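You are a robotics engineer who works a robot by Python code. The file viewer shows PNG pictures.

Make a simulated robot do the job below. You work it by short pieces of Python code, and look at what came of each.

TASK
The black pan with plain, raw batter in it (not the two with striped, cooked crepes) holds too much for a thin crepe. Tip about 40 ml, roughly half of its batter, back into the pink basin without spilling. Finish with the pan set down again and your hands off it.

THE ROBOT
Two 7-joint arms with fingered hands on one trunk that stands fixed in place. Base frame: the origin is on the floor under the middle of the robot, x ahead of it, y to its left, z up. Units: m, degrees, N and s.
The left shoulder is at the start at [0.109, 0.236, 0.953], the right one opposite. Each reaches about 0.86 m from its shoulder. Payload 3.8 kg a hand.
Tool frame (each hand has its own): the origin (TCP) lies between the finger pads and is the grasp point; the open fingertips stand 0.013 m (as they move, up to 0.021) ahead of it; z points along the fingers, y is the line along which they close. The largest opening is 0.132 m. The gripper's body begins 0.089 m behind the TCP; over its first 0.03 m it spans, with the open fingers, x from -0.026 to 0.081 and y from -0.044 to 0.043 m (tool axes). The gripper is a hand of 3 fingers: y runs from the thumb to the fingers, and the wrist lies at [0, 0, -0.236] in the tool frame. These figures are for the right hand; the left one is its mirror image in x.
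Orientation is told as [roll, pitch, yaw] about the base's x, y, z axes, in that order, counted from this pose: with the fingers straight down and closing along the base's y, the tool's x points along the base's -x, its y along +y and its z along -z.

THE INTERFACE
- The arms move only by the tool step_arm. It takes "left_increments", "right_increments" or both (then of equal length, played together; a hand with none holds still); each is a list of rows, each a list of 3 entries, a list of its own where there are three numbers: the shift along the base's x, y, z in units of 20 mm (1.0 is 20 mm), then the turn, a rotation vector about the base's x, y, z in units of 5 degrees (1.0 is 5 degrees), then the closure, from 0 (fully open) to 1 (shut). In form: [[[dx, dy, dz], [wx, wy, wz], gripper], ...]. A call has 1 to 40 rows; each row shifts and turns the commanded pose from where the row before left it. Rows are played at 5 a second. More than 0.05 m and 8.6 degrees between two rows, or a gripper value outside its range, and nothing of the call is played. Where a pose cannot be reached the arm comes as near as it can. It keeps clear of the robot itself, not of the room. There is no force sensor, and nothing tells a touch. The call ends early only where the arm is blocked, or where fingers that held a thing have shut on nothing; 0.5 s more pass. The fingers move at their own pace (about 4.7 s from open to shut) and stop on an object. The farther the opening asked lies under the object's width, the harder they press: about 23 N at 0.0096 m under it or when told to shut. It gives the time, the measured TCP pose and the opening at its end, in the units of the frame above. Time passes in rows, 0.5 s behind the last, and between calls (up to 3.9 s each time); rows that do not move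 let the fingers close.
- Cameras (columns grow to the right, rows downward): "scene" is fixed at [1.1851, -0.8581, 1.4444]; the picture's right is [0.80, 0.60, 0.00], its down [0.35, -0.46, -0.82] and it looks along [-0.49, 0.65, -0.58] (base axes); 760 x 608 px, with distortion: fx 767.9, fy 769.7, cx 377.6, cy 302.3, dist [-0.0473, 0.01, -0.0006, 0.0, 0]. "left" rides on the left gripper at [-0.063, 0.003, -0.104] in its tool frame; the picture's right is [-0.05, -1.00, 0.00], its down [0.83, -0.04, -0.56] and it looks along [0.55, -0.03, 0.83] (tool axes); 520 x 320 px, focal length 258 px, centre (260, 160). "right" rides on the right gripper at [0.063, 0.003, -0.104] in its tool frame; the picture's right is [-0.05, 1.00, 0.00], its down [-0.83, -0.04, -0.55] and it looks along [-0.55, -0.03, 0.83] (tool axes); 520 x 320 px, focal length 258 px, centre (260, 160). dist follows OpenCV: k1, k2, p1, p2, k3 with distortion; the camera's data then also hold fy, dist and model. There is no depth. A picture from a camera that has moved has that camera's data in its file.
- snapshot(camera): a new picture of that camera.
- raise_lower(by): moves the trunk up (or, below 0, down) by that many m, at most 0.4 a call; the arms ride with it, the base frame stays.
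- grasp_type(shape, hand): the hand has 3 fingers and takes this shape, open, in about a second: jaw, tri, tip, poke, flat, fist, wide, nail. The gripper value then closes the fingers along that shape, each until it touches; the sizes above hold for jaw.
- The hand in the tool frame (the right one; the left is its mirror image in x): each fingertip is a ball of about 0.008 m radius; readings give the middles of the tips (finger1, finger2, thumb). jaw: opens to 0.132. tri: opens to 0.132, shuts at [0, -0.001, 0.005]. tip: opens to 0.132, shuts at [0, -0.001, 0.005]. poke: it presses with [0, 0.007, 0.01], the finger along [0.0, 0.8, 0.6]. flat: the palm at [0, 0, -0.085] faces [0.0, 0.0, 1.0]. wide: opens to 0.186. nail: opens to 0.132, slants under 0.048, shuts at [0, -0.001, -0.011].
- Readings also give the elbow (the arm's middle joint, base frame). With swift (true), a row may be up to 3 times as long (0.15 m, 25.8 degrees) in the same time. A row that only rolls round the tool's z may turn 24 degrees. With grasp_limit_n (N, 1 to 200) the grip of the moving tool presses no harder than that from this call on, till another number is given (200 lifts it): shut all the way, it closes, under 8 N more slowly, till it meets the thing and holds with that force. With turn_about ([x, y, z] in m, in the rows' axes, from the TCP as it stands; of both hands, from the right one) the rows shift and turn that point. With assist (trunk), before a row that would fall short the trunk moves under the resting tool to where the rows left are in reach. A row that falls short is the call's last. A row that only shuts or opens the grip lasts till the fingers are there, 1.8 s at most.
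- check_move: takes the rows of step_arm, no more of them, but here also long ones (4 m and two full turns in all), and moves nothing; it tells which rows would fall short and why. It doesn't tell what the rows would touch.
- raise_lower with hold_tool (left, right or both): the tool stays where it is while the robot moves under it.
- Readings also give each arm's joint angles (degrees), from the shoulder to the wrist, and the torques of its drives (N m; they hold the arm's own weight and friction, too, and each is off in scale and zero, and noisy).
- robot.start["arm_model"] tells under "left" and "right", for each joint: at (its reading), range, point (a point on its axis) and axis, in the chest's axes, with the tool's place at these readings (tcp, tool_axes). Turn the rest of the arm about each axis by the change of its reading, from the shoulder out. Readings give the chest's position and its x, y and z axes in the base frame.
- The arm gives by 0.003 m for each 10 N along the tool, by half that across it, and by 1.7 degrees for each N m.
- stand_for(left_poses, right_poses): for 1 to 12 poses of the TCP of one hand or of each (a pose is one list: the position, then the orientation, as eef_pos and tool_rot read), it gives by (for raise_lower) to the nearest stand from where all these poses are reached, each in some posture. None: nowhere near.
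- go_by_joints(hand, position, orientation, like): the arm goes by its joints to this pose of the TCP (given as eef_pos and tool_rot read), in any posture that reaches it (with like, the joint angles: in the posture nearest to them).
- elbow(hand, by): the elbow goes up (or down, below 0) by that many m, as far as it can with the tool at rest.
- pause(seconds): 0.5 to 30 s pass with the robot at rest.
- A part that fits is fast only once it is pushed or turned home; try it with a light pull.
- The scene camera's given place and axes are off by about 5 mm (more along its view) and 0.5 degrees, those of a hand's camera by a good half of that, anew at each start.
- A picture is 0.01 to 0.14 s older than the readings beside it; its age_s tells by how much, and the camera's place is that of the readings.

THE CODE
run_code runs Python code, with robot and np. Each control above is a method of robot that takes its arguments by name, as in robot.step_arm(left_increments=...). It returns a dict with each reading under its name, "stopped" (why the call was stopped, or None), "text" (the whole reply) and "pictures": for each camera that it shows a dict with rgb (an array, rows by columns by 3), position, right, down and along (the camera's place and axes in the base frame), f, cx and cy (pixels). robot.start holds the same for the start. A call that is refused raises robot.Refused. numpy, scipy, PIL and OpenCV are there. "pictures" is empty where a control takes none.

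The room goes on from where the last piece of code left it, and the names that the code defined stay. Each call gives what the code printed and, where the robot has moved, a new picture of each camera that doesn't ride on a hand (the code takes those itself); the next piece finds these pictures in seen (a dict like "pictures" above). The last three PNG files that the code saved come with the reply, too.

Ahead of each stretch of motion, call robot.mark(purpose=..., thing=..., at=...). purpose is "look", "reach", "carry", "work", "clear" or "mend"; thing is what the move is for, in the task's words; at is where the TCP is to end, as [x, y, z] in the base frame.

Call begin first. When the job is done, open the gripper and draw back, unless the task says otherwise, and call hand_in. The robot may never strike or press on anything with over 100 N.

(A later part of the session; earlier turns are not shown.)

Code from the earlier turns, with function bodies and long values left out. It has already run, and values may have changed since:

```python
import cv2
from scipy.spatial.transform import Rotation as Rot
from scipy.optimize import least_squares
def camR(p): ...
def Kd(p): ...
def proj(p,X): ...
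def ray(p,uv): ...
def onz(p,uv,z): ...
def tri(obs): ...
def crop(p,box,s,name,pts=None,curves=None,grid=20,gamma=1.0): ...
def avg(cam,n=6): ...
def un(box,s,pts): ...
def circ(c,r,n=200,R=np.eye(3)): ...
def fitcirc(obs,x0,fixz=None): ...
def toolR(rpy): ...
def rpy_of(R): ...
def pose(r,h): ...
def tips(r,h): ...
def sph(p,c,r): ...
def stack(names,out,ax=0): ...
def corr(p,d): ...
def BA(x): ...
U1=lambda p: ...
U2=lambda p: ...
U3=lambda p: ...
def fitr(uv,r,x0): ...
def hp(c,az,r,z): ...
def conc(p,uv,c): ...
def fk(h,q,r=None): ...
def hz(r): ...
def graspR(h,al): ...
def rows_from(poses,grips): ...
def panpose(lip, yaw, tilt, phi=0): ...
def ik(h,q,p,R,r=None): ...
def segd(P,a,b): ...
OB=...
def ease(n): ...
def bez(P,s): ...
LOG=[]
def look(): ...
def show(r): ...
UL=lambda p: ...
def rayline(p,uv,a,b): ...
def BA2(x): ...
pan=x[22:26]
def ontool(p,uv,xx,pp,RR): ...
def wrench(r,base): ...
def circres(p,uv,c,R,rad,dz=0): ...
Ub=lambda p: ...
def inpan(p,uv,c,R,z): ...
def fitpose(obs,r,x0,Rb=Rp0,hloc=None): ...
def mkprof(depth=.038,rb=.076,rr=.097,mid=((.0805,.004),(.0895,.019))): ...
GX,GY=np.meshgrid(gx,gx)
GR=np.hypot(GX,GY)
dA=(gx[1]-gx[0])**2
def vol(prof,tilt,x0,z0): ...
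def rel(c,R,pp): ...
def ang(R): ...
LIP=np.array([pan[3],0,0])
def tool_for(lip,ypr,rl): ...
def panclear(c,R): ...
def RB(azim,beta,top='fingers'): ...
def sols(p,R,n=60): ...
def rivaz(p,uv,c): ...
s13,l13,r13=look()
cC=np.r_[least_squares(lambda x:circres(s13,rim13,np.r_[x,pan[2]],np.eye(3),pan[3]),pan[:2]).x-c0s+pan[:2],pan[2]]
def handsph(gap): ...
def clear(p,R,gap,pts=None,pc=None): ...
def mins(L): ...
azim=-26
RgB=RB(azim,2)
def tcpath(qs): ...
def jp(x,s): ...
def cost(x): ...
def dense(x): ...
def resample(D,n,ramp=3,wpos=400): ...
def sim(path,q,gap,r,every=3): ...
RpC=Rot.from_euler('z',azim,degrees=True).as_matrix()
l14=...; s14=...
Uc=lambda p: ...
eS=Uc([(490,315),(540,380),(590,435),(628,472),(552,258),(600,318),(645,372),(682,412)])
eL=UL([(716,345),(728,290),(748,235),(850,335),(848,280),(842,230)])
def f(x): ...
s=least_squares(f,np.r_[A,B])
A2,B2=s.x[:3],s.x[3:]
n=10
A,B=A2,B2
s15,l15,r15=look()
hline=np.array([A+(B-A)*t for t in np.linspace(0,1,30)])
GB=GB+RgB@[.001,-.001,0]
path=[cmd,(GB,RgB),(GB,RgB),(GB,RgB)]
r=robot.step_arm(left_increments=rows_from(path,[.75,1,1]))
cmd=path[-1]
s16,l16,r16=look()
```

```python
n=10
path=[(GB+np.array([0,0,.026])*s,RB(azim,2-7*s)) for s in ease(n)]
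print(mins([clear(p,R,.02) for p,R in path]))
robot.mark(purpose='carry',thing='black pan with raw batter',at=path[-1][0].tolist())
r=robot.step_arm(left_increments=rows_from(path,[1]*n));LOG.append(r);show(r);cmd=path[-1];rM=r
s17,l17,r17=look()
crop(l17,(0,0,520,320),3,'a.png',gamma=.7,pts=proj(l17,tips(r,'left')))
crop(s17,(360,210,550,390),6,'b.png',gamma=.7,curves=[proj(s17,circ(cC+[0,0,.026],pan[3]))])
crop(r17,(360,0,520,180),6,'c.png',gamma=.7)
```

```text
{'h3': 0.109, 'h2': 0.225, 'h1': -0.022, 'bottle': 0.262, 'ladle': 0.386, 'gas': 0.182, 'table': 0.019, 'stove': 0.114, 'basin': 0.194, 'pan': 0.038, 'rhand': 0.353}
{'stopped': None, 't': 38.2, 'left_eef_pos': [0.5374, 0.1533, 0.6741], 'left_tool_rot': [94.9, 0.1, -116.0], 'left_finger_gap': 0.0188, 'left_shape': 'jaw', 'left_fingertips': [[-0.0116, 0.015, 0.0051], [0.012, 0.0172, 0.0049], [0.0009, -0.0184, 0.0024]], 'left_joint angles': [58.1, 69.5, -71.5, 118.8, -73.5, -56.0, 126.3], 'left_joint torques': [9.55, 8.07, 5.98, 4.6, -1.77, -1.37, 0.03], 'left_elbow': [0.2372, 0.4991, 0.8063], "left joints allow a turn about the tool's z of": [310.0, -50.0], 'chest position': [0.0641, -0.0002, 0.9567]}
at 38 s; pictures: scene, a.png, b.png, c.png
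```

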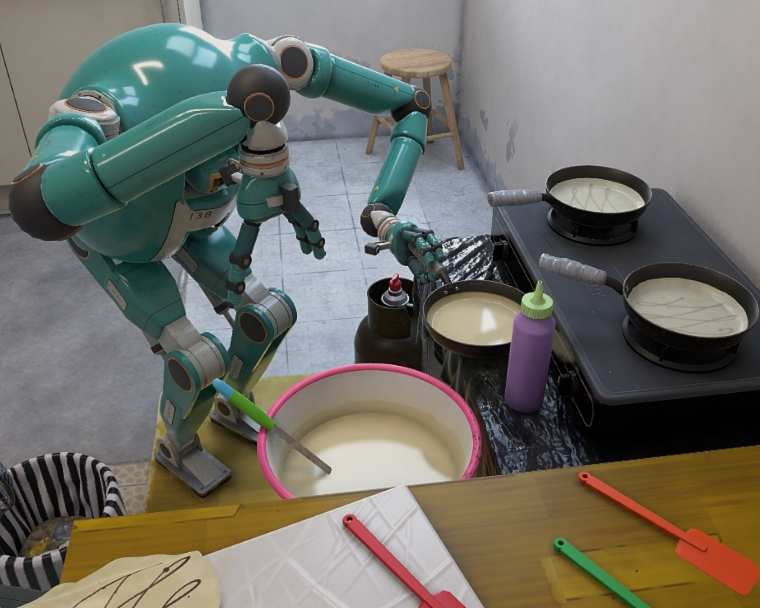

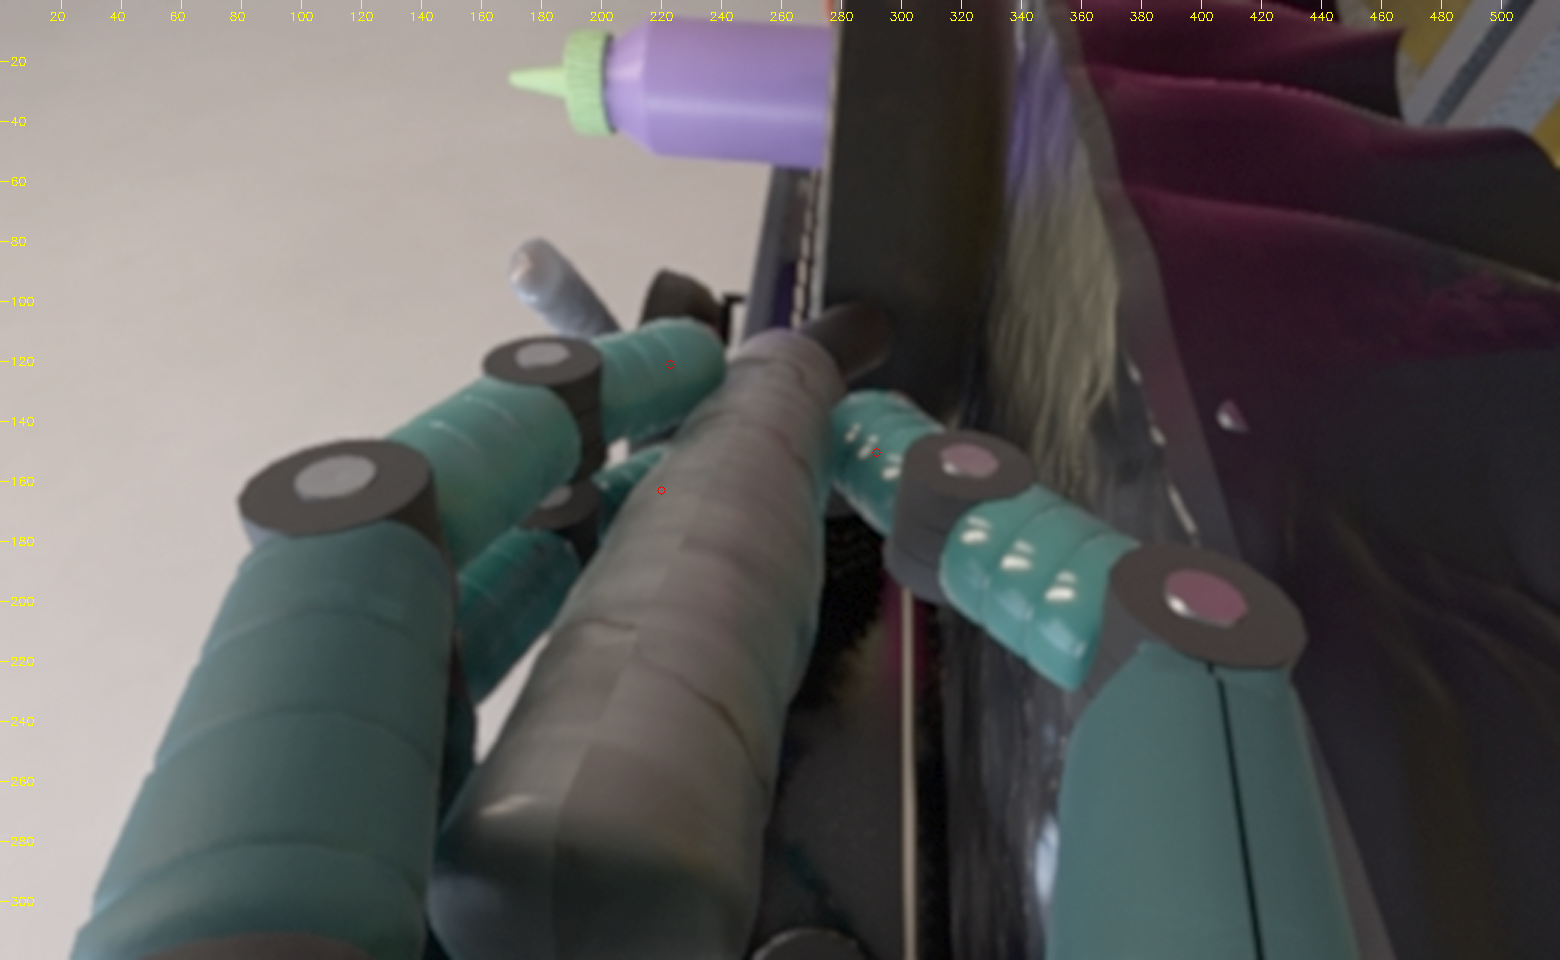

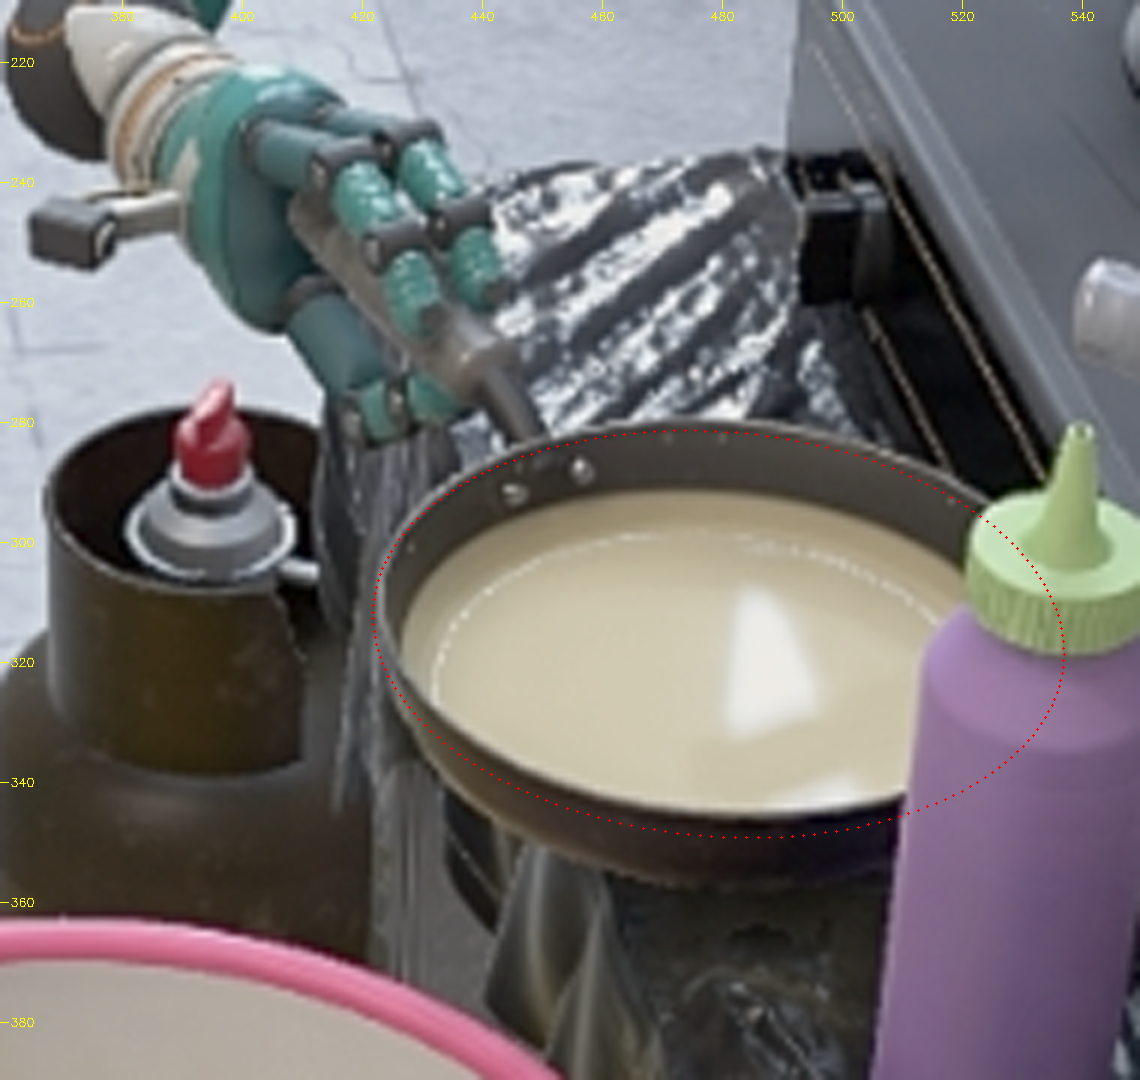

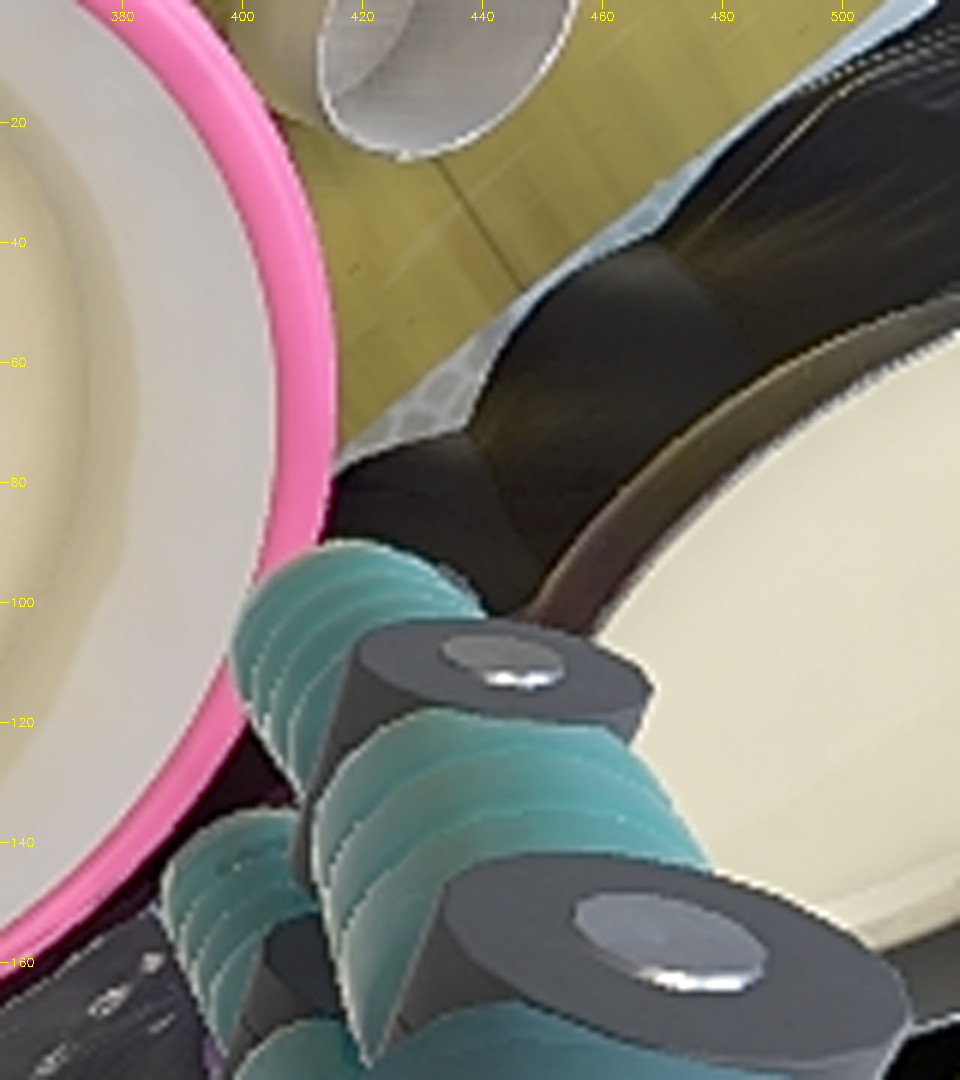

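```python
r=robot.pause(seconds=1.2);LOG.append(r);show(r);rN=r
s18,l18,r18=look()
def shift(a,b,box):
    x0,y0,x1,y1=box;g=lambda p:cv2.cvtColor(p['rgb'],cv2.COLOR_RGB2GRAY).astype(np.float32)
    A_=cv2.resize(g(a)[y0:y1,x0:x1],None,fx=5,fy=5,interpolation=cv2.INTER_CUBIC);B_=cv2.resize(g(b)[y0-12:y1+12,x0-12:x1+12],None,fx=5,fy=5,interpolation=cv2.INTER_CUBIC)
    m=cv2.matchTemplate(B_,A_,cv2.TM_CCOEFF_NORMED);_,v,_,l=cv2.minMaxLoc(m);return (np.array(l)/5-12).tolist(),round(v,3)
def slip(a,b): return [shift(a,b,bx) for bx in [(195,200,250,245),(255,102,298,126)]]
print(slip(l17,l18))
Ud=lambda p:un((360,210),6,p)
rim17=Ud([(380,600),(400,532),(465,472),(550,435),(650,420),(750,423),(850,443),(930,476),(975,503),(402,680),(470,745),(560,790),(660,812),(770,817),(880,805)])
rim17R=un((360,0),6,[(593,630),(660,545),(750,462),(850,388),(945,334)])
rim17L=UL([(834,10),(830,120),(824,220),(818,300)])
Hloc=np.array([-.149,0,.0105])
c17,R17,s=fitpose([(s17,rim17,pan[3],0,.4),(r17,rim17R,pan[3],0,.8),(l17,rim17L,pan[3],0,2.5)],rM,np.r_[cC+[0,0,.03],0,0,0],Rb=RpC)
print(c17,ang(R17),s.fun.round(1),panclear(c17,R17))
rl=rel(c17,R17,cmd);lip0=c17+R17@LIP;a0=ang(R17)
lipP=np.array([.685,-.19,.63]);aP=np.array([-52,22,0.])
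n=24
pp=[tool_for(bez([lip0,lip0+[-.045,-.06,.012],lipP+[.01,.05,.055],lipP],s),[a0[0]+(aP[0]-a0[0])*s,bez([a0[1],a0[1],2,aP[1]],s),a0[2]*(1-s)],rl) for s in ease(n)]
path=[a for a,b in pp];print(mins([panclear(*b) for a,b in pp]))
q=sim(path,rN['left_joint angles'],.02,rN,every=4)
rows=rows_from(path,[1]*n);print(max(np.linalg.norm(r[1])*5 for r in rows),max(np.linalg.norm(r[0])*.02 for r in rows))
print(robot.check_move(left_increments=rows_from(path+[tool_for(lipP-[0,0,.02],[-52,t,0],rl)[0] for t in (30,37,45)],[1]*40))['text'])
```

```text
{'stopped': None, 't': 39.4, 'left_eef_pos': [0.5374, 0.1534, 0.6737], 'left_tool_rot': [94.8, 0.1, -115.9], 'left_finger_gap': 0.0187, 'left_shape': 'jaw', 'left_fingertips': [[-0.0116, 0.015, 0.0051], [0.012, 0.0172, 0.0049], [0.0009, -0.0184, 0.0024]], 'left_joint angles': [58.1, 69.4, -71.5, 118.8, -73.4, -56.0, 126.2], 'left_joint torques': [10.3, 9.54, 6.0, 5.48, -1.69, -1.31, -0.03], 'left_elbow': [0.2372, 0.4991, 0.8063], 'chest position': [0.0641, -0.0002, 0.9567]}
[([0.0, 0.0], 0.999), ([0.40000000000000036, 0.0], 0.989)]
[0.6746 0.0886 0.6685] [-25.2142  -0.4481  -0.5078] [ 2.   0.9 -0.  -1.1 -0.7 -0.3 -0.1  0.8  1.1 -0.2 -0.7 -1.1  0.3  1.3  0.4 -0.3 -0.4  0.  -0.1 -0.3  1.2  0.6  0.4  0.4 -0.2  0.1  1.6] {'h3': 0.131, 'h2': 0.109, 'bottle': 0.026, 'ladle': 0.259, 'gas': 0.382, 'basin': 0.051, 'z': 0.627}
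{'h3': 0.131, 'h2': 0.107, 'bottle': 0.026, 'ladle': 0.079, 'gas': 0.382, 'basin': 0.026, 'z': 0.599}
0 [0.538 0.153 0.675] [ 58.  69. -71. 119. -74. -56. 126.] 0.0 [0.24 0.5  0.81]
4 [0.532 0.147 0.678] [ 58.  70. -72. 120. -75. -55. 127.] 0.0 [0.24 0.5  0.81]
8 [0.522 0.122 0.685] [ 60.  70. -73. 122. -75. -51. 127.] 0.0001 [0.24 0.5  0.81]
12 [0.517 0.08  0.697] [ 65.  69. -73. 124. -69. -44. 122.] 0.0 [0.26 0.49 0.82]
16 [0.523 0.035 0.712] [ 75.  69. -76. 126. -51. -37. 111.] 0.0 [0.29 0.48 0.84]
20 [0.537 0.002 0.725] [ 91.  68. -83. 126. -29. -32. 101.] 0.0 [0.34 0.46 0.88]
24 [ 0.545 -0.01   0.731] [ 99.  68. -87. 125. -18. -30.  97.] 0.0 [0.35 0.44 0.91]
{'h3': 0.109, 'h2': 0.218, 'h1': -0.021, 'bottle': 0.211, 'ladle': 0.266, 'gas': 0.182, 'table': 0.03, 'stove': 0.107, 'basin': 0.111, 'pan': 0.04, 'rhand': 0.183}
2.4976696367975286 0.012217221986760306
every row is in reach
left fingertips at the last pose, as now bent (base frame): [[0.579, -0.074, 0.8], [0.599, -0.06, 0.801], [0.575, -0.048, 0.776]]
at 39 s; pictures: scene
```

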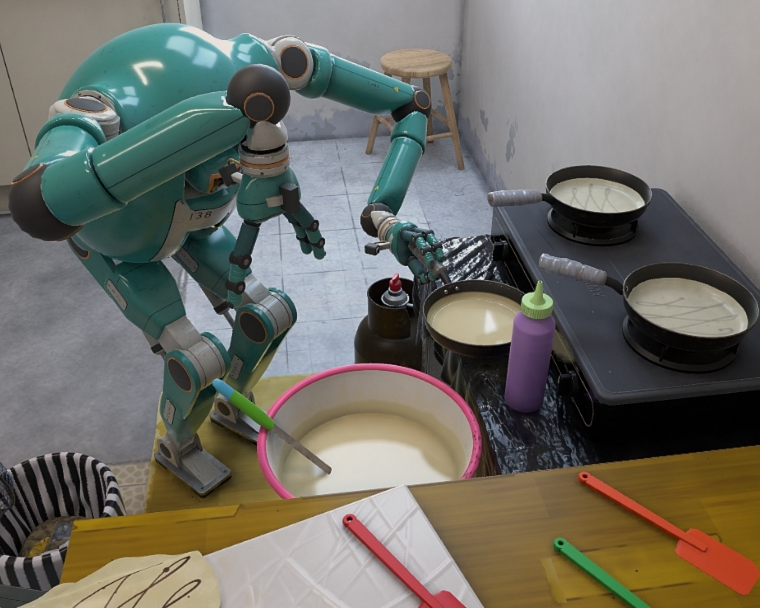

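```python
lipP=np.array([.675,-.19,.632])
pp=[tool_for(bez([lip0,lip0+[-.045,-.06,.012],lipP+[.01,.05,.055],lipP],s),[a0[0]+(aP[0]-a0[0])*s,bez([a0[1],a0[1],2,aP[1]],s),a0[2]*(1-s)],rl) for s in ease(n)]
path=[a for a,b in pp];print(mins([panclear(*b) for a,b in pp]))
robot.mark(purpose='carry',thing='black pan with raw batter, to the pink basin',at=path[-1][0].tolist())
r=robot.step_arm(left_increments=rows_from(path,[1]*n));LOG.append(r);show(r);cmd=path[-1];rO=r
s19,l19,r19=look();print(slip(l17,l19));cP,RP=pp[-1][1]
crop(s19,(280,270,480,470),6,'a.png',gamma=.8,curves=[proj(s19,circ(cP,pan[3],60,R=RP))])
crop(r19,(270,0,520,180),6,'b.png',gamma=.8,curves=[proj(r19,circ(cP,pan[3],60,R=RP))])
crop(l19,(0,0,520,320),3,'c.png',gamma=.7)
```

```text
{'h3': 0.131, 'h2': 0.107, 'bottle': 0.026, 'ladle': 0.077, 'gas': 0.382, 'basin': 0.028, 'z': 0.601}
{'stopped': None, 't': 44.9, 'left_eef_pos': [0.5349, -0.0101, 0.7328], 'left_tool_rot': [72.7, 0.2, -142.7], 'left_finger_gap': 0.0181, 'left_shape': 'jaw', 'left_fingertips': [[-0.0113, 0.0136, 0.0057], [0.0122, 0.0157, 0.005], [0.0009, -0.0184, 0.0024]], 'left_joint angles': [99.8, 67.9, -88.5, 126.6, -18.9, -31.8, 97.6], 'left_joint torques': [14.57, 5.0, 7.44, 2.63, -1.26, -0.08, -0.05], 'left_elbow': [0.353, 0.445, 0.9107], "left joints allow a turn about the tool's z of": [320.0, -220.0], 'chest position': [0.064, -0.0002, 0.9569]}
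[([0.8000000000000007, -1.1999999999999993], 0.979), ([-0.1999999999999993, -0.8000000000000007], 0.834)]
at 45 s; pictures: scene, a.png, b.png, c.png
```

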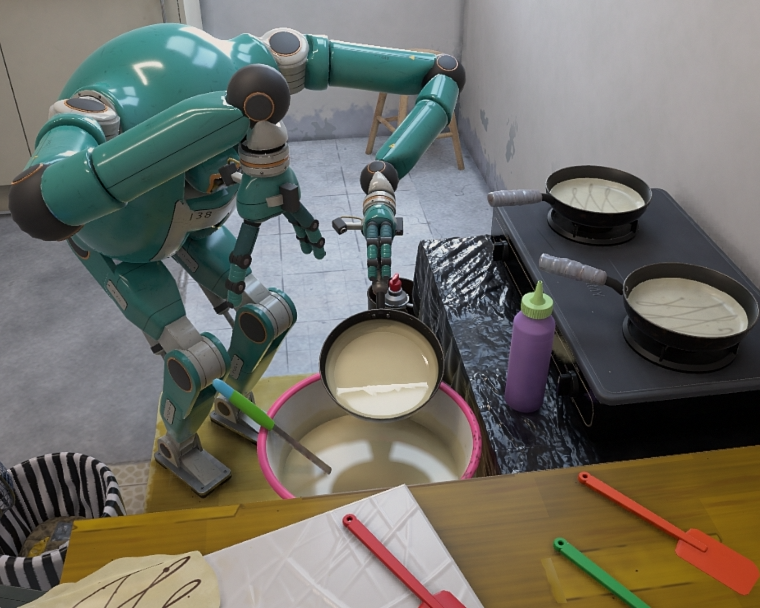

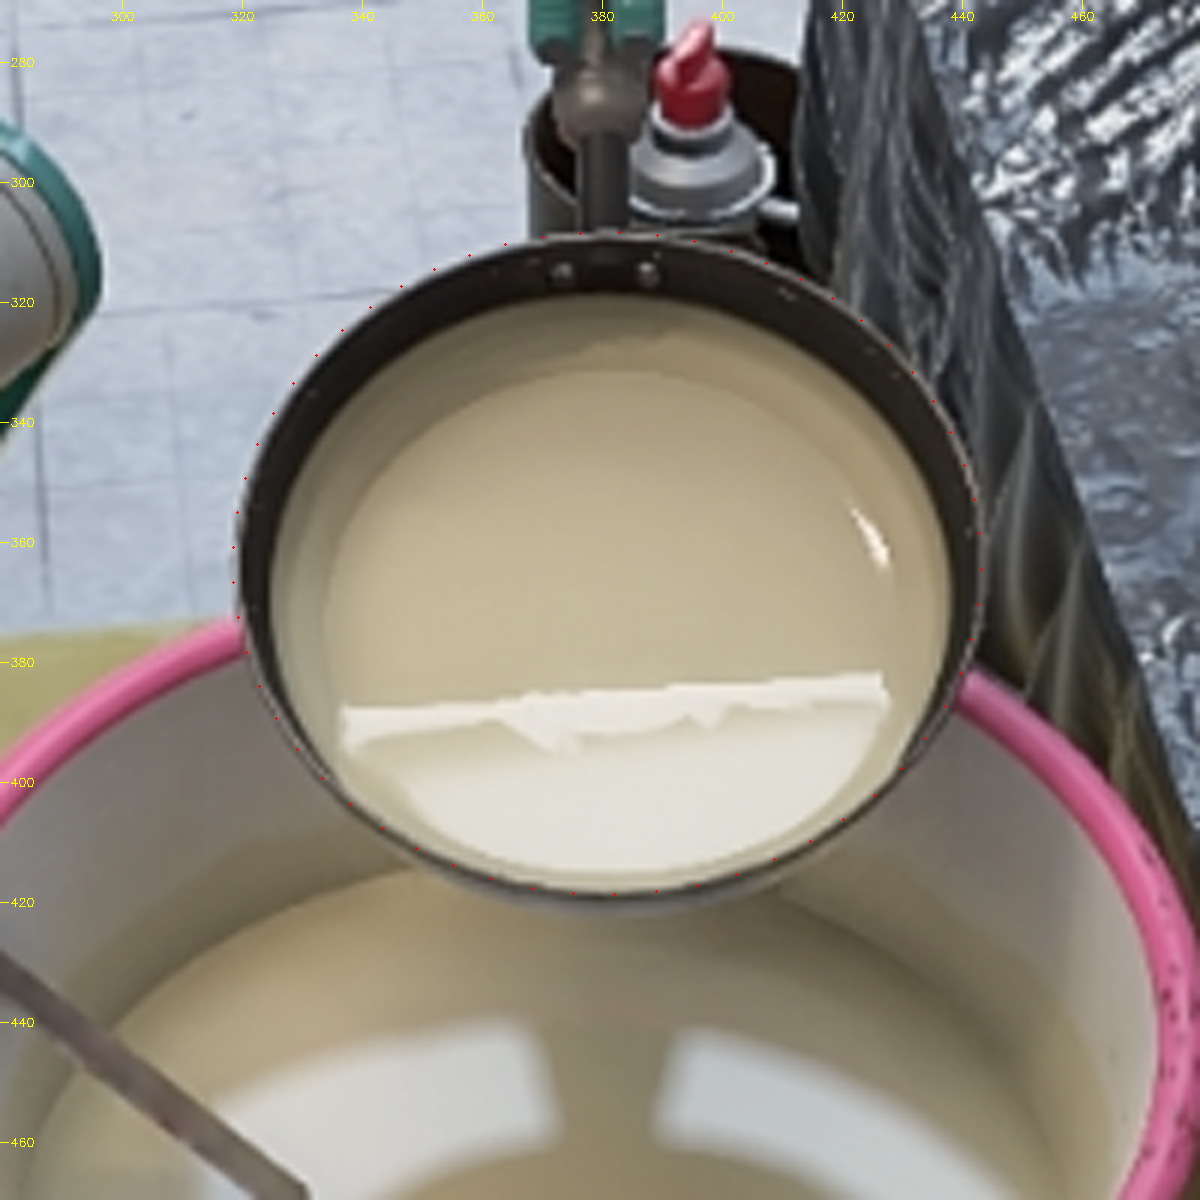

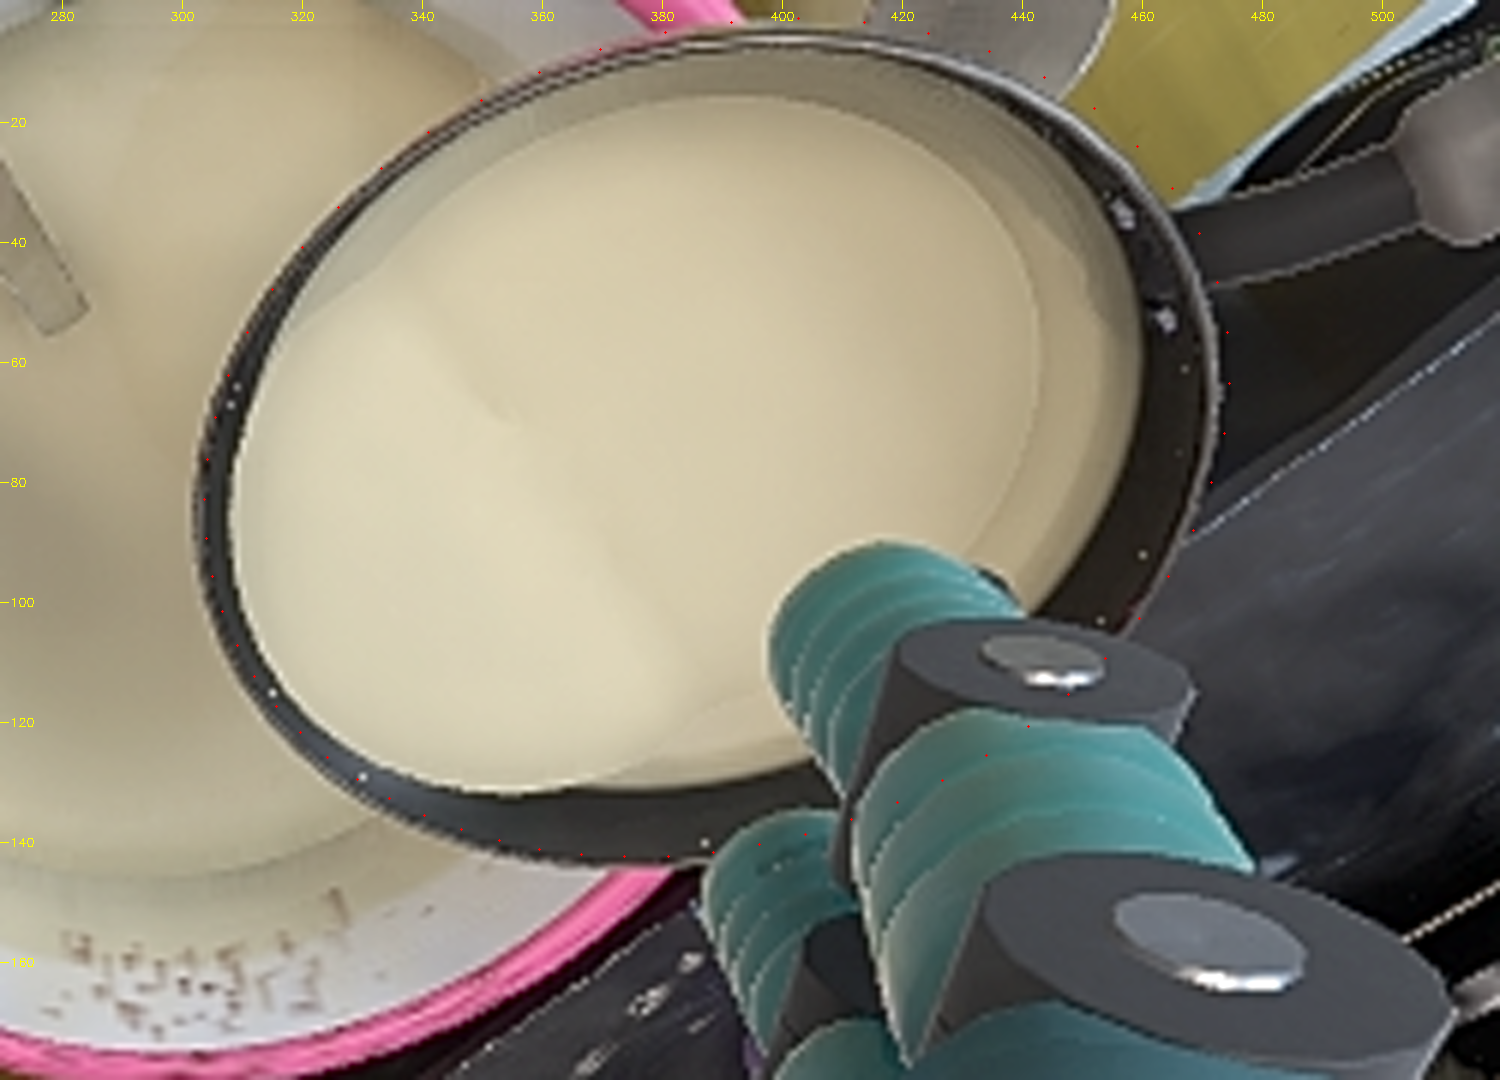

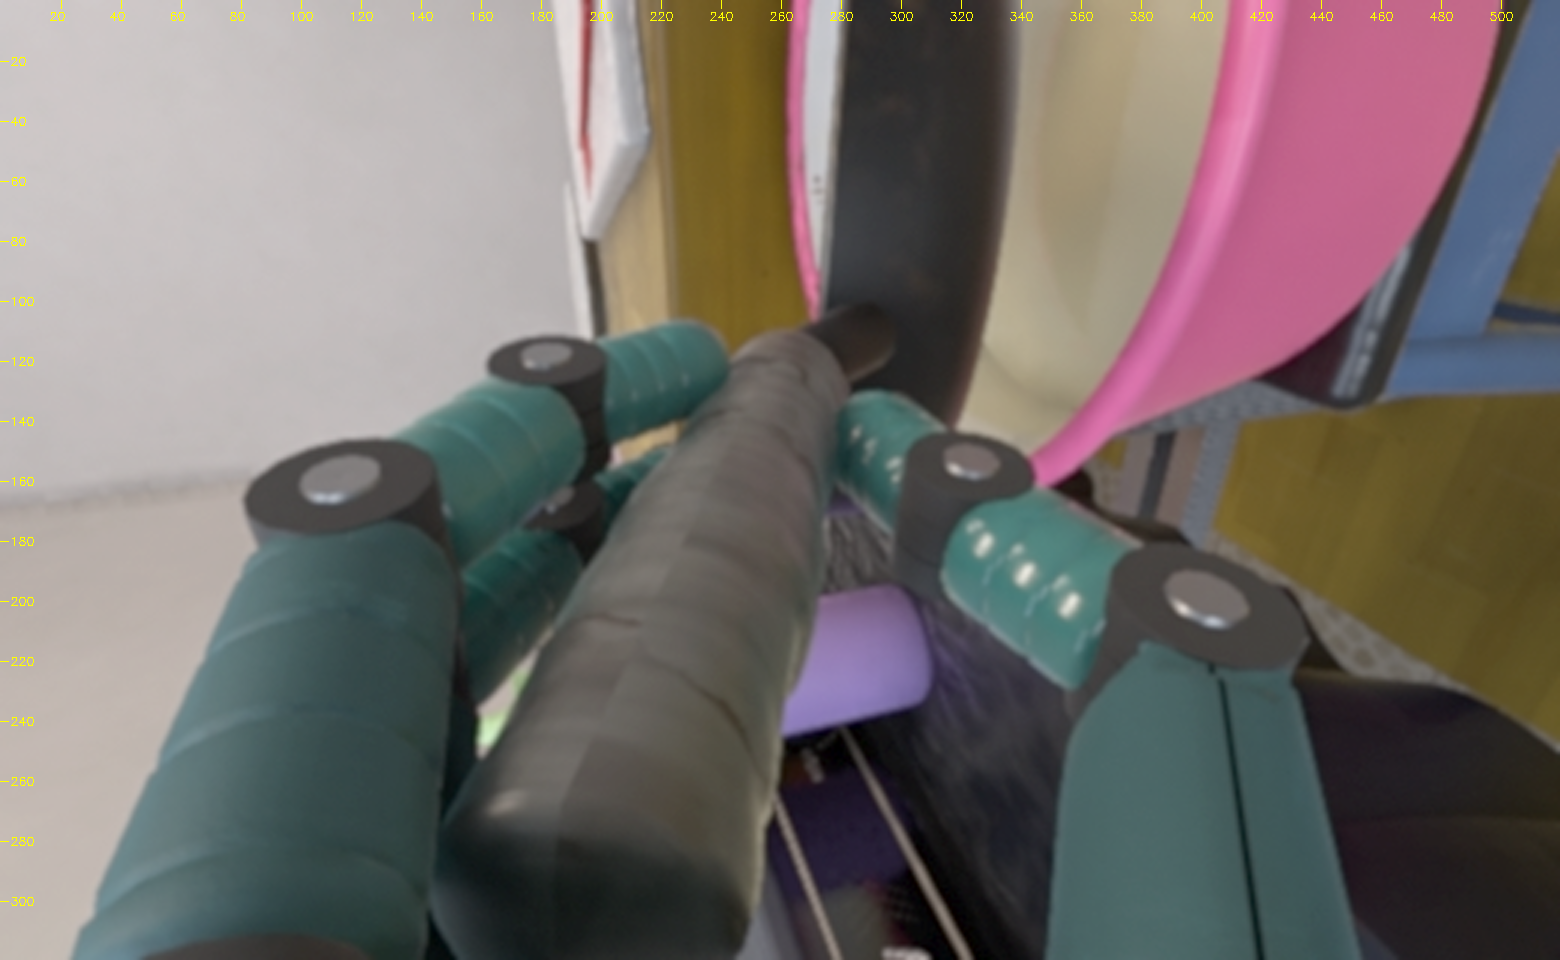

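```python
US=lambda p:un((280,270),6,p);UR=lambda p:un((270,0),6,p)
from scipy.ndimage import map_coordinates
def refine(p,uv,cen,sign=-1,w=1.5):
    g=p['rgb'].astype(float).mean(2);out=[]
    for q in uv:
        d=(q-cen)/np.linalg.norm(q-cen);t=np.linspace(-w,w,31);tn=np.array([-d[1],d[0]])
        v=np.mean([map_coordinates(g,(q+o*tn+t[:,None]*d)[:,::-1].T,order=3) for o in(-1,0,1)],0)
        out.append(q+d*t[np.argmax(sign*np.gradient(v))])
    return np.array(out)
cS=US([(610,570)])[0];cR=UR([(700,440)])[0]
rimS=US([(240,560),(262,445),(330,350),(430,280),(530,243),(610,235),(700,245),(800,285),(890,350),(955,440),(980,550),(965,670),(905,770),(810,850),(710,888),(615,899),(510,888),(410,850),(320,775),(260,680)])
filmS=refine(s19,US([(272,590),(290,480),(350,395),(440,330),(530,300),(610,294),(700,305),(790,345),(870,410),(930,500),(950,600),(940,690)]),cS)
floS=US([(328,620),(345,520),(400,448),(490,392),(600,370),(700,381),(790,430),(855,505),(890,600)])
rimR=UR([(197,520),(215,400),(270,290),(360,190),(470,115),(600,60),(720,39),(800,37),(920,53),(1030,97),(1120,160),(1190,260),(1217,390),(1195,510),(1145,605),(225,645),(290,735),(380,803),(480,843),(600,862),(690,862)])
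filmR=refine(r19,UR([(1000,115),(1070,175),(1125,270),(1143,370),(1125,480),(1080,565),(1045,602),(780,768),(700,785),(610,788),(300,295),(350,220)]),cR)
floR=UR([(400,250),(470,185),(560,130),(660,101),(750,95),(850,110),(940,155),(1010,235),(1039,340),(1025,440),(985,515),(740,695),(690,712)])
poolR=refine(r19,UR([(275,345),(245,410),(230,500),(240,590),(285,680),(350,745),(430,783),(510,795)]),UR([(520,500)])[0])
def f(x):
    c=x[:3];R=Rot.from_euler('ZYX',[-52.5,x[3],x[4]],degrees=True).as_matrix();o=[]
    rr=corr(r19,np.r_[0,0,0,x[10:13]])
    for p,a,b,d in [(s19,rimS,filmS,floS),(rr,rimR,filmR,floR)]:
        o+=[circres(p,a,c,R,x[5])/.5,circres(p,b,c,R,x[6],x[7])/.25,circres(p,d,c,R,x[8],x[9])/.5]
    return np.concatenate(o+[x[10:13]/.004])
s=least_squares(f,np.r_[cP,22,0,.098,.091,-.02,.076,-.039,0,0,0],x_scale=np.r_[[.001]*3,1,1,[.001]*8]);gx_=s.x
print(cP,s.x,np.sqrt(np.mean(s.fun**2)));print(np.sqrt(np.diag(np.linalg.inv(s.jac.T@s.jac))))
c19=s.x[:3];R19=Rot.from_euler('ZYX',[-52.5,s.x[3],s.x[4]],degrees=True).as_matrix();dR2=np.r_[0,0,0,s.x[10:13]];rr19=corr(r19,dR2)
prof=(np.array([0,s.x[8],s.x[6],s.x[5]-.001]),np.array([s.x[9],s.x[9],s.x[7],0]))
def hitwall(p,uv,c,R,prof):
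    out=[]
    for v in ray(p,uv)@R:
        o=(p['position']-c)@R;z=np.linspace(0.004,prof[1][0],600);X=o+v*((z-o[2])/v[2])[:,None]
        e=np.hypot(X[:,0],X[:,1])-np.interp(z,prof[1][1:],prof[0][1:]);k=np.where((e[1:]>=0)&(e[:-1]<0))[0]
        out.append(X[k[0]] if len(k) else X[-1])
    return np.array(out)
def volh(prof,R,h):
    m=GR<=prof[0][-1];zb=np.interp(GR[m],*prof);nz=R[2]
    return np.maximum(0,(h-nz[0]*GX[m]-nz[1]*GY[m])/nz[2]-zb).sum()*dA*1e6
X=hitwall(rr19,poolR,c19,R19,prof);print('front',(X@R19[2]),[round(volh(prof,R19,h)) for h in X@R19[2]])
X=hitwall(s19,US([(345,709),(500,702),(600,690),(700,685),(875,676)]),c19,R19,prof);print('back',X,(X@R19[2]),[round(volh(prof,R19,h)) for h in X@R19[2]])
print([(t,round(vol(prof,t,prof[0][-1],0))) for t in range(24,46,2)])
```

```text
[ 0.6191 -0.1185  0.6687] [ 0.6205 -0.1191  0.6687 22.3241 -0.6832  0.0978  0.0901 -0.0197  0.076  -0.0351  0.0023  0.0021  0.0014] 0.7843961359344405
[0.0007 0.0009 0.001  0.1895 0.198  0.0002 0.0002 0.0005 0.0002 0.0006 0.0026 0.0019 0.0035]
front [-0.0365 -0.041  -0.0415 -0.0425 -0.0424 -0.0419 -0.0405 -0.0396] [131, 82, 78, 69, 70, 75, 87, 96]
back [[ 0.0276 -0.0701 -0.0351]
 [ 0.0259 -0.029  -0.0351]
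 [ 0.0225 -0.0025 -0.0351]
 [ 0.0213  0.0241 -0.0351]
 [ 0.019   0.0708 -0.0351]] [-0.0422 -0.042  -0.041  -0.0408 -0.0405] [72, 74, 82, 84, 88]
[(24, 111), (26, 94), (28, 80), (30, 68), (32, 58), (34, 50), (36, 43), (38, 36), (40, 31), (42, 26), (44, 22)]
at 45 s; pictures: none, as the robot has not moved
```

```python
rl=rel(c19,R19,cmd);lipc=c19+R19@LIP;ac=ang(R19);print(lipc,ac)
def tilt_to(t,lip,n,hold=0,purpose='work'):
    global cmd,lipc,ac,cP,RP
    a1=np.array([ac[0],t,0.]);lip=np.array(lip,float)
    pp=[tool_for(lipc+(lip-lipc)*s,ac+(a1-ac)*s,rl) for s in list(ease(n))+[1]*hold]
    path=[a for a,b in pp];cl=mins([panclear(*b) for a,b in pp]);print(cl);assert cl['basin']>.015
    rows=rows_from(path,[1]*40);ck=robot.check_move(left_increments=rows)['text'];assert 'every row is in reach' in ck,ck
    robot.mark(purpose=purpose,thing='batter from the black pan into the pink basin',at=path[-1][0].tolist())
    r=robot.step_arm(left_increments=rows);LOG.append(r);show(r);cmd=path[-1];lipc=lip;ac=a1;cP,RP=pp[-1][1];return r
def pics():
    s_,l_,r_=look();r_=corr(r_,dR2);print(slip(l19,l_))
    crop(s_,(280,280,480,500),6,'a.png',gamma=1,curves=[proj(s_,circ(cP,pan[3],60,R=RP))])
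    crop(r_,(270,0,520,180),6,'b.png',gamma=1,curves=[proj(r_,circ(cP,pan[3],60,R=RP))])
    return s_,l_,r_
rP=tilt_to(33,lipc+[0,0,-.025],16,4)
s20,l20,r20=pics()
```

```text
[ 0.6757 -0.191   0.6315] [-52.5     22.3241  -0.6832]
{'h3': 0.267, 'h2': 0.19, 'bottle': 0.097, 'ladle': 0.067, 'gas': 0.49, 'basin': 0.028, 'z': 0.583}
{'stopped': None, 't': 48.9, 'left_eef_pos': [0.5484, -0.0299, 0.7481], 'left_tool_rot': [62.1, 0.6, -143.4], 'left_finger_gap': 0.0181, 'left_shape': 'jaw', 'left_fingertips': [[-0.0113, 0.0136, 0.0057], [0.0122, 0.0157, 0.005], [0.0009, -0.0184, 0.0024]], 'left_joint angles': [119.6, 64.8, -99.5, 124.7, 7.1, -31.6, 88.3], 'left_joint torques': [15.87, 4.39, 7.91, 1.35, -1.21, 0.26, 0.02], 'left_elbow': [0.383, 0.4096, 0.9797], "left joints allow a turn about the tool's z of": [320.0, -210.0], 'chest position': [0.0641, -0.0002, 0.9569]}
[([0.5999999999999996, 0.0], 0.987), ([-1.0, -0.1999999999999993], 0.816)]
at 49 s; pictures: scene, a.png, b.png
```

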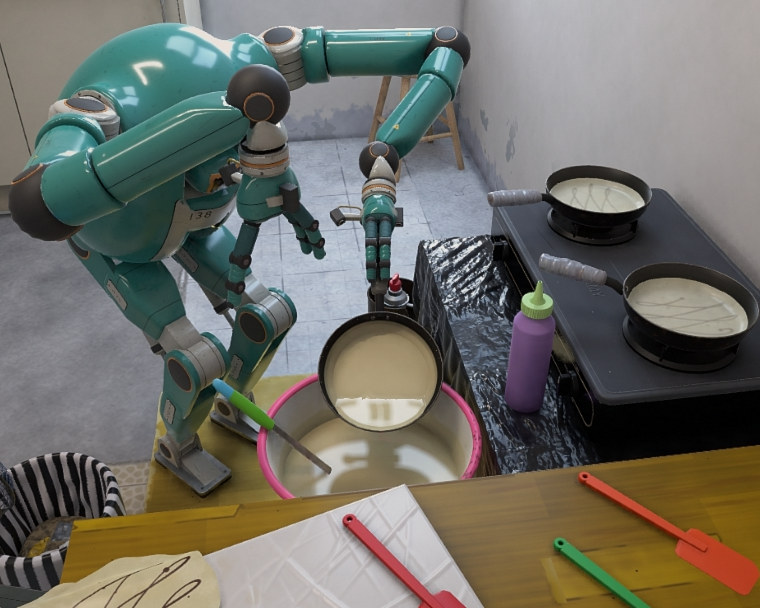

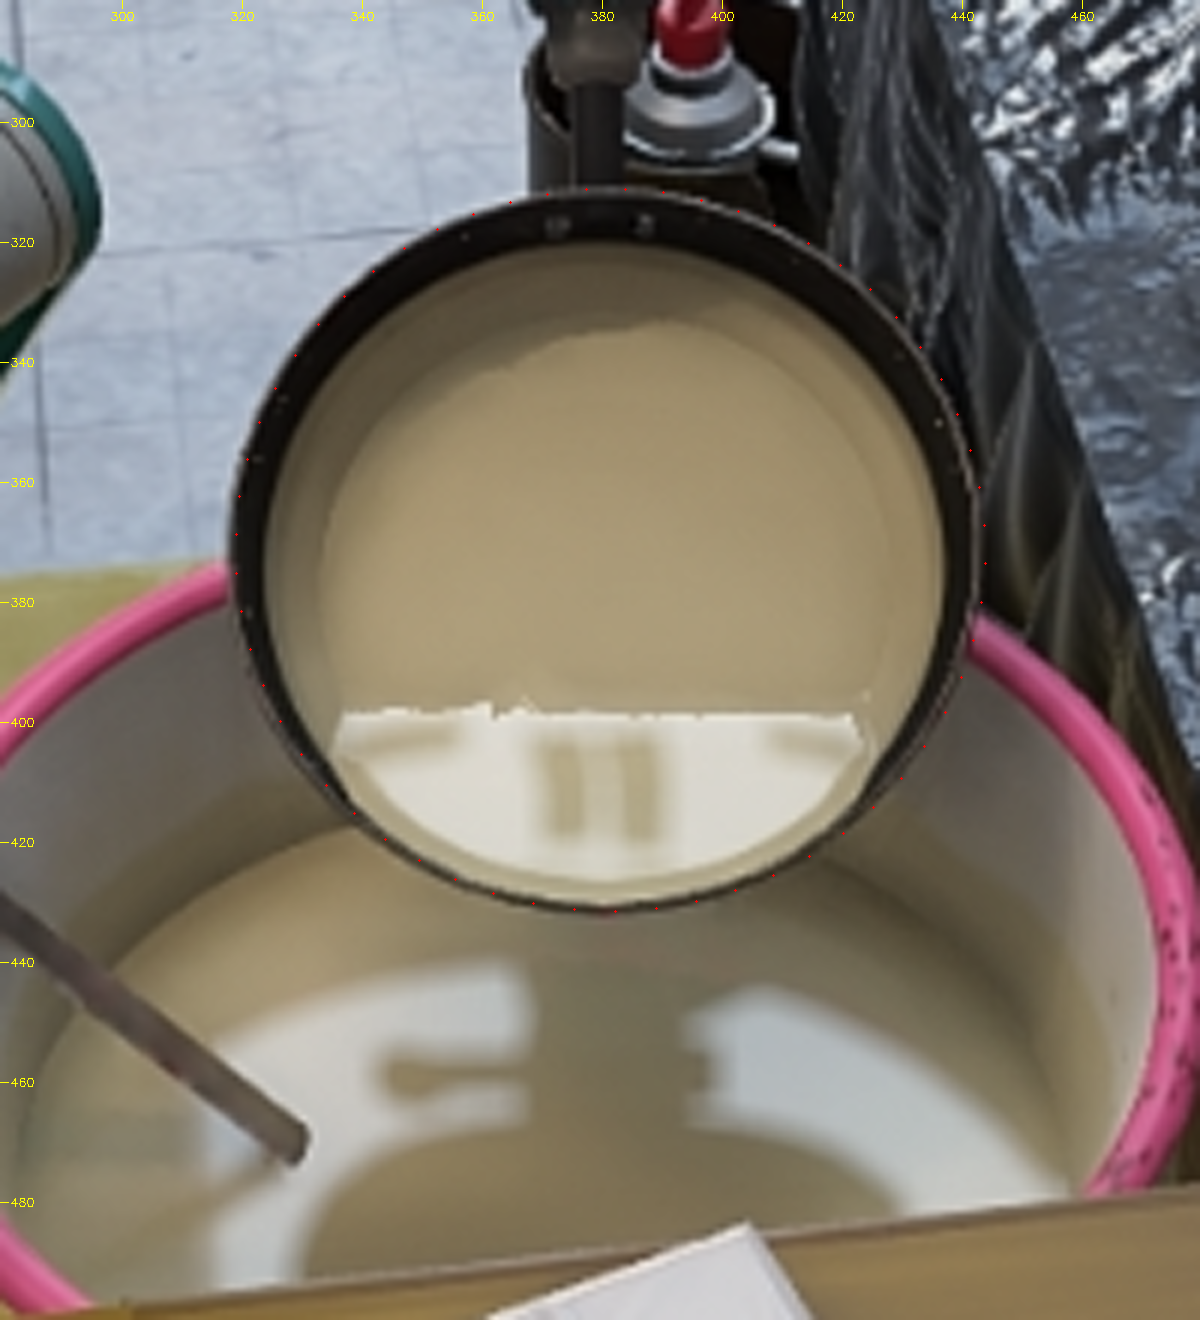

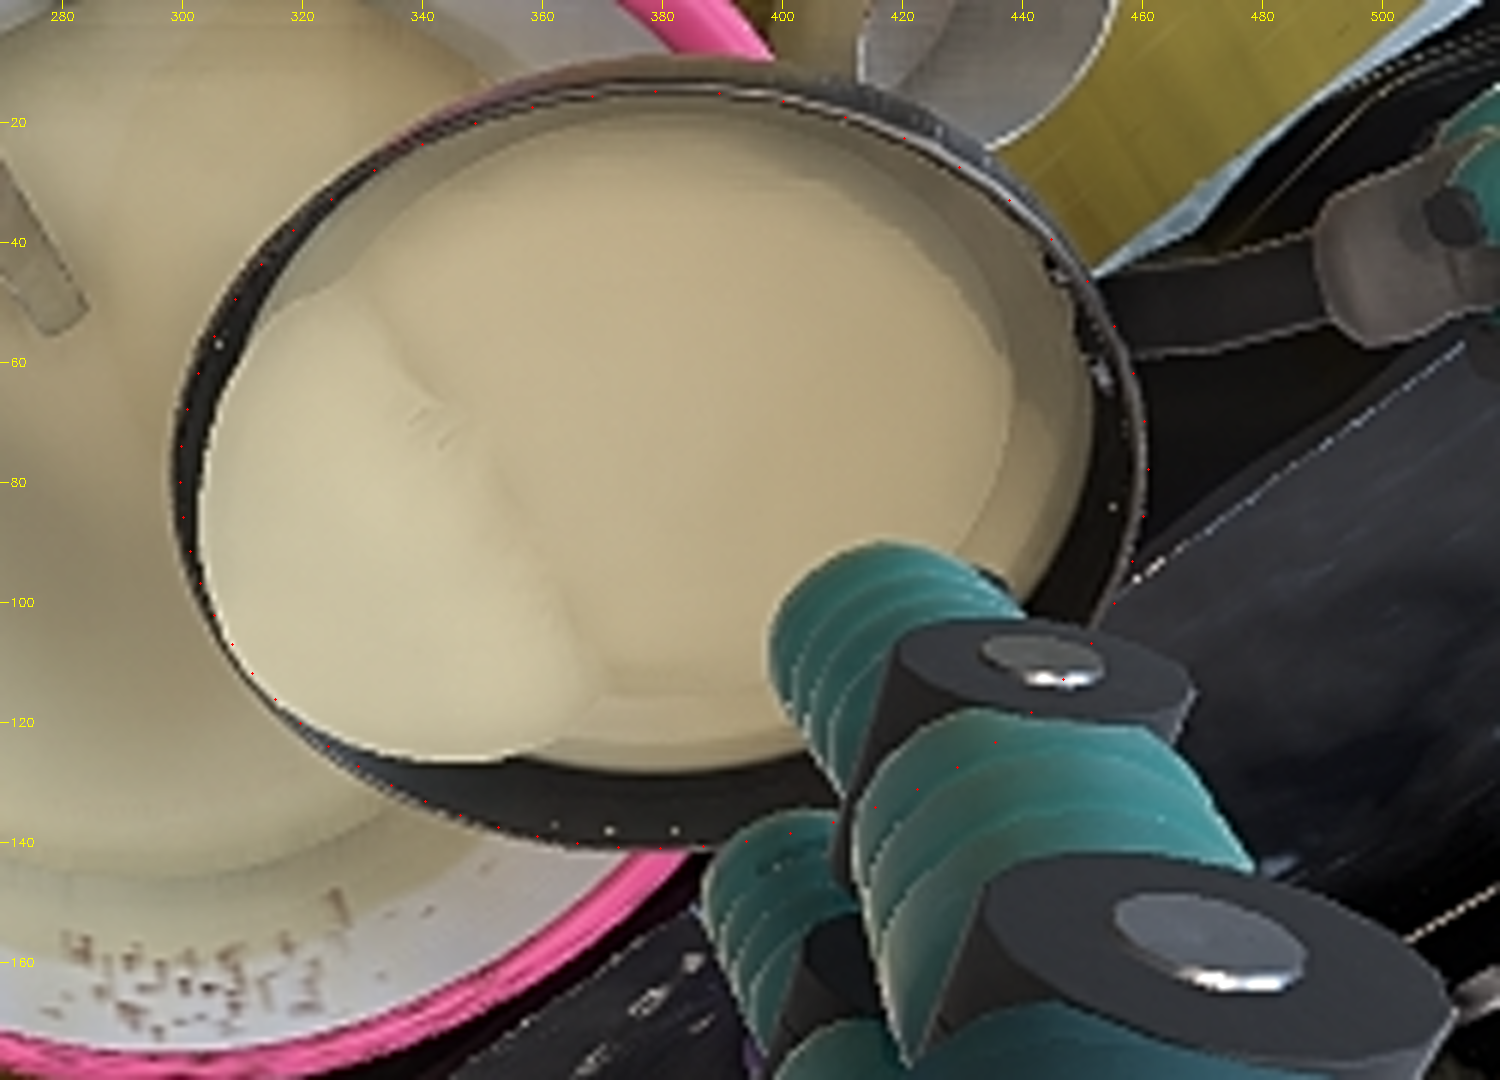

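```python
US2=lambda p:un((280,280),6,p)
def autopose(s_,r_,c,R,aS=(65,295),aR=((62,78),(150,215),(275,290)),extra=None):
    yaw=ang(R)[0];x=np.r_[c,ang(R)[1:]];x0=x.copy()
    for it in range(3):
        c=x[:3];R=Rot.from_euler('ZYX',[yaw,x[3],x[4]],degrees=True).as_matrix();obs=[]
        for p,rs_ in [(s_,[aS]),(r_,aR)]:
            a=np.radians(np.concatenate([np.arange(u,v,4) for u,v in rs_]))
            uv=proj(p,c+np.c_[gx_[6]*np.cos(a),gx_[6]*np.sin(a),0*a+gx_[7]]@R.T)
            obs.append((p,refine(p,uv,proj(p,c+R@[0,0,gx_[7]])[0],w=2),gx_[6],gx_[7],.3))
        obs+=extra or []
        def f(x):
            R=Rot.from_euler('ZYX',[yaw,x[3],x[4]],degrees=True).as_matrix()
            return np.concatenate([circres(p,uv,x[:3],R,rad,dz)/sg for p,uv,rad,dz,sg in obs]+[(x-x0)/[.002,.002,.002,.4,.4]])
        s=least_squares(f,x,x_scale=[.001]*3+[1,1],loss='soft_l1');x=s.x
    print('pose',x,x-x0,np.sqrt(np.mean(s.fun**2)))
    return x[:3],Rot.from_euler('ZYX',[yaw,x[3],x[4]],degrees=True).as_matrix()
c20,R20=autopose(s20,r20,cP,RP)
poolR20=refine(r20,UR([(238,355),(212,420),(199,500),(207,590),(245,665),(300,718),(370,750),(440,762),(500,760)]),UR([(450,520)])[0])
X=hitwall(r20,poolR20,c20,R20,prof);print('front',X,(X@R20[2]),[round(volh(prof,R20,h)) for h in X@R20[2]])
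X=hitwall(s20,US2([(350,715),(440,712),(600,713),(720,715),(840,716)]),c20,R20,prof);print('back',X,(X@R20[2]),[round(volh(prof,R20,h)) for h in X@R20[2]])
print('lip h',R20[2]@[prof[0][-1],0,0])
crop(s20,(325,385,435,450),12,'a.png',grid=10);crop(r20,(290,35,385,145),10,'b.png',grid=10);crop(l20,(180,0,440,200),5,'c.png')
```

```text
pose [ 0.6245 -0.1274  0.6601 32.8268 -0.1083] [-0.0012 -0.0016  0.0003 -0.1732 -0.1083] 1.3486076206575024
front [[ 0.057  -0.0697 -0.0198]
 [ 0.0688 -0.0616 -0.0131]
 [ 0.0816 -0.0479 -0.0063]
 [ 0.0927 -0.0262 -0.0012]
 [ 0.0968 -0.0025  0.002 ]
 [ 0.0943  0.0208 -0.0005]
 [ 0.0857  0.0412 -0.0048]
 [ 0.074   0.0563 -0.0111]
 [ 0.0625  0.0659 -0.0174]] [-0.0474 -0.0482 -0.0495 -0.0512 -0.0508 -0.0516 -0.0506 -0.0495 -0.0487] [94, 88, 76, 64, 67, 61, 68, 76, 83]
back [[ 0.0372 -0.0675 -0.034 ]
 [ 0.0363 -0.0437 -0.0351]
 [ 0.0371 -0.0012 -0.0351]
 [ 0.038   0.0306 -0.0351]
 [ 0.0387  0.0624 -0.0351]] [-0.0486 -0.0491 -0.0496 -0.0502 -0.0506] [84, 79, 75, 71, 68]
lip h -0.05247712526755304
at 49 s; pictures: a.png, b.png, c.png
```

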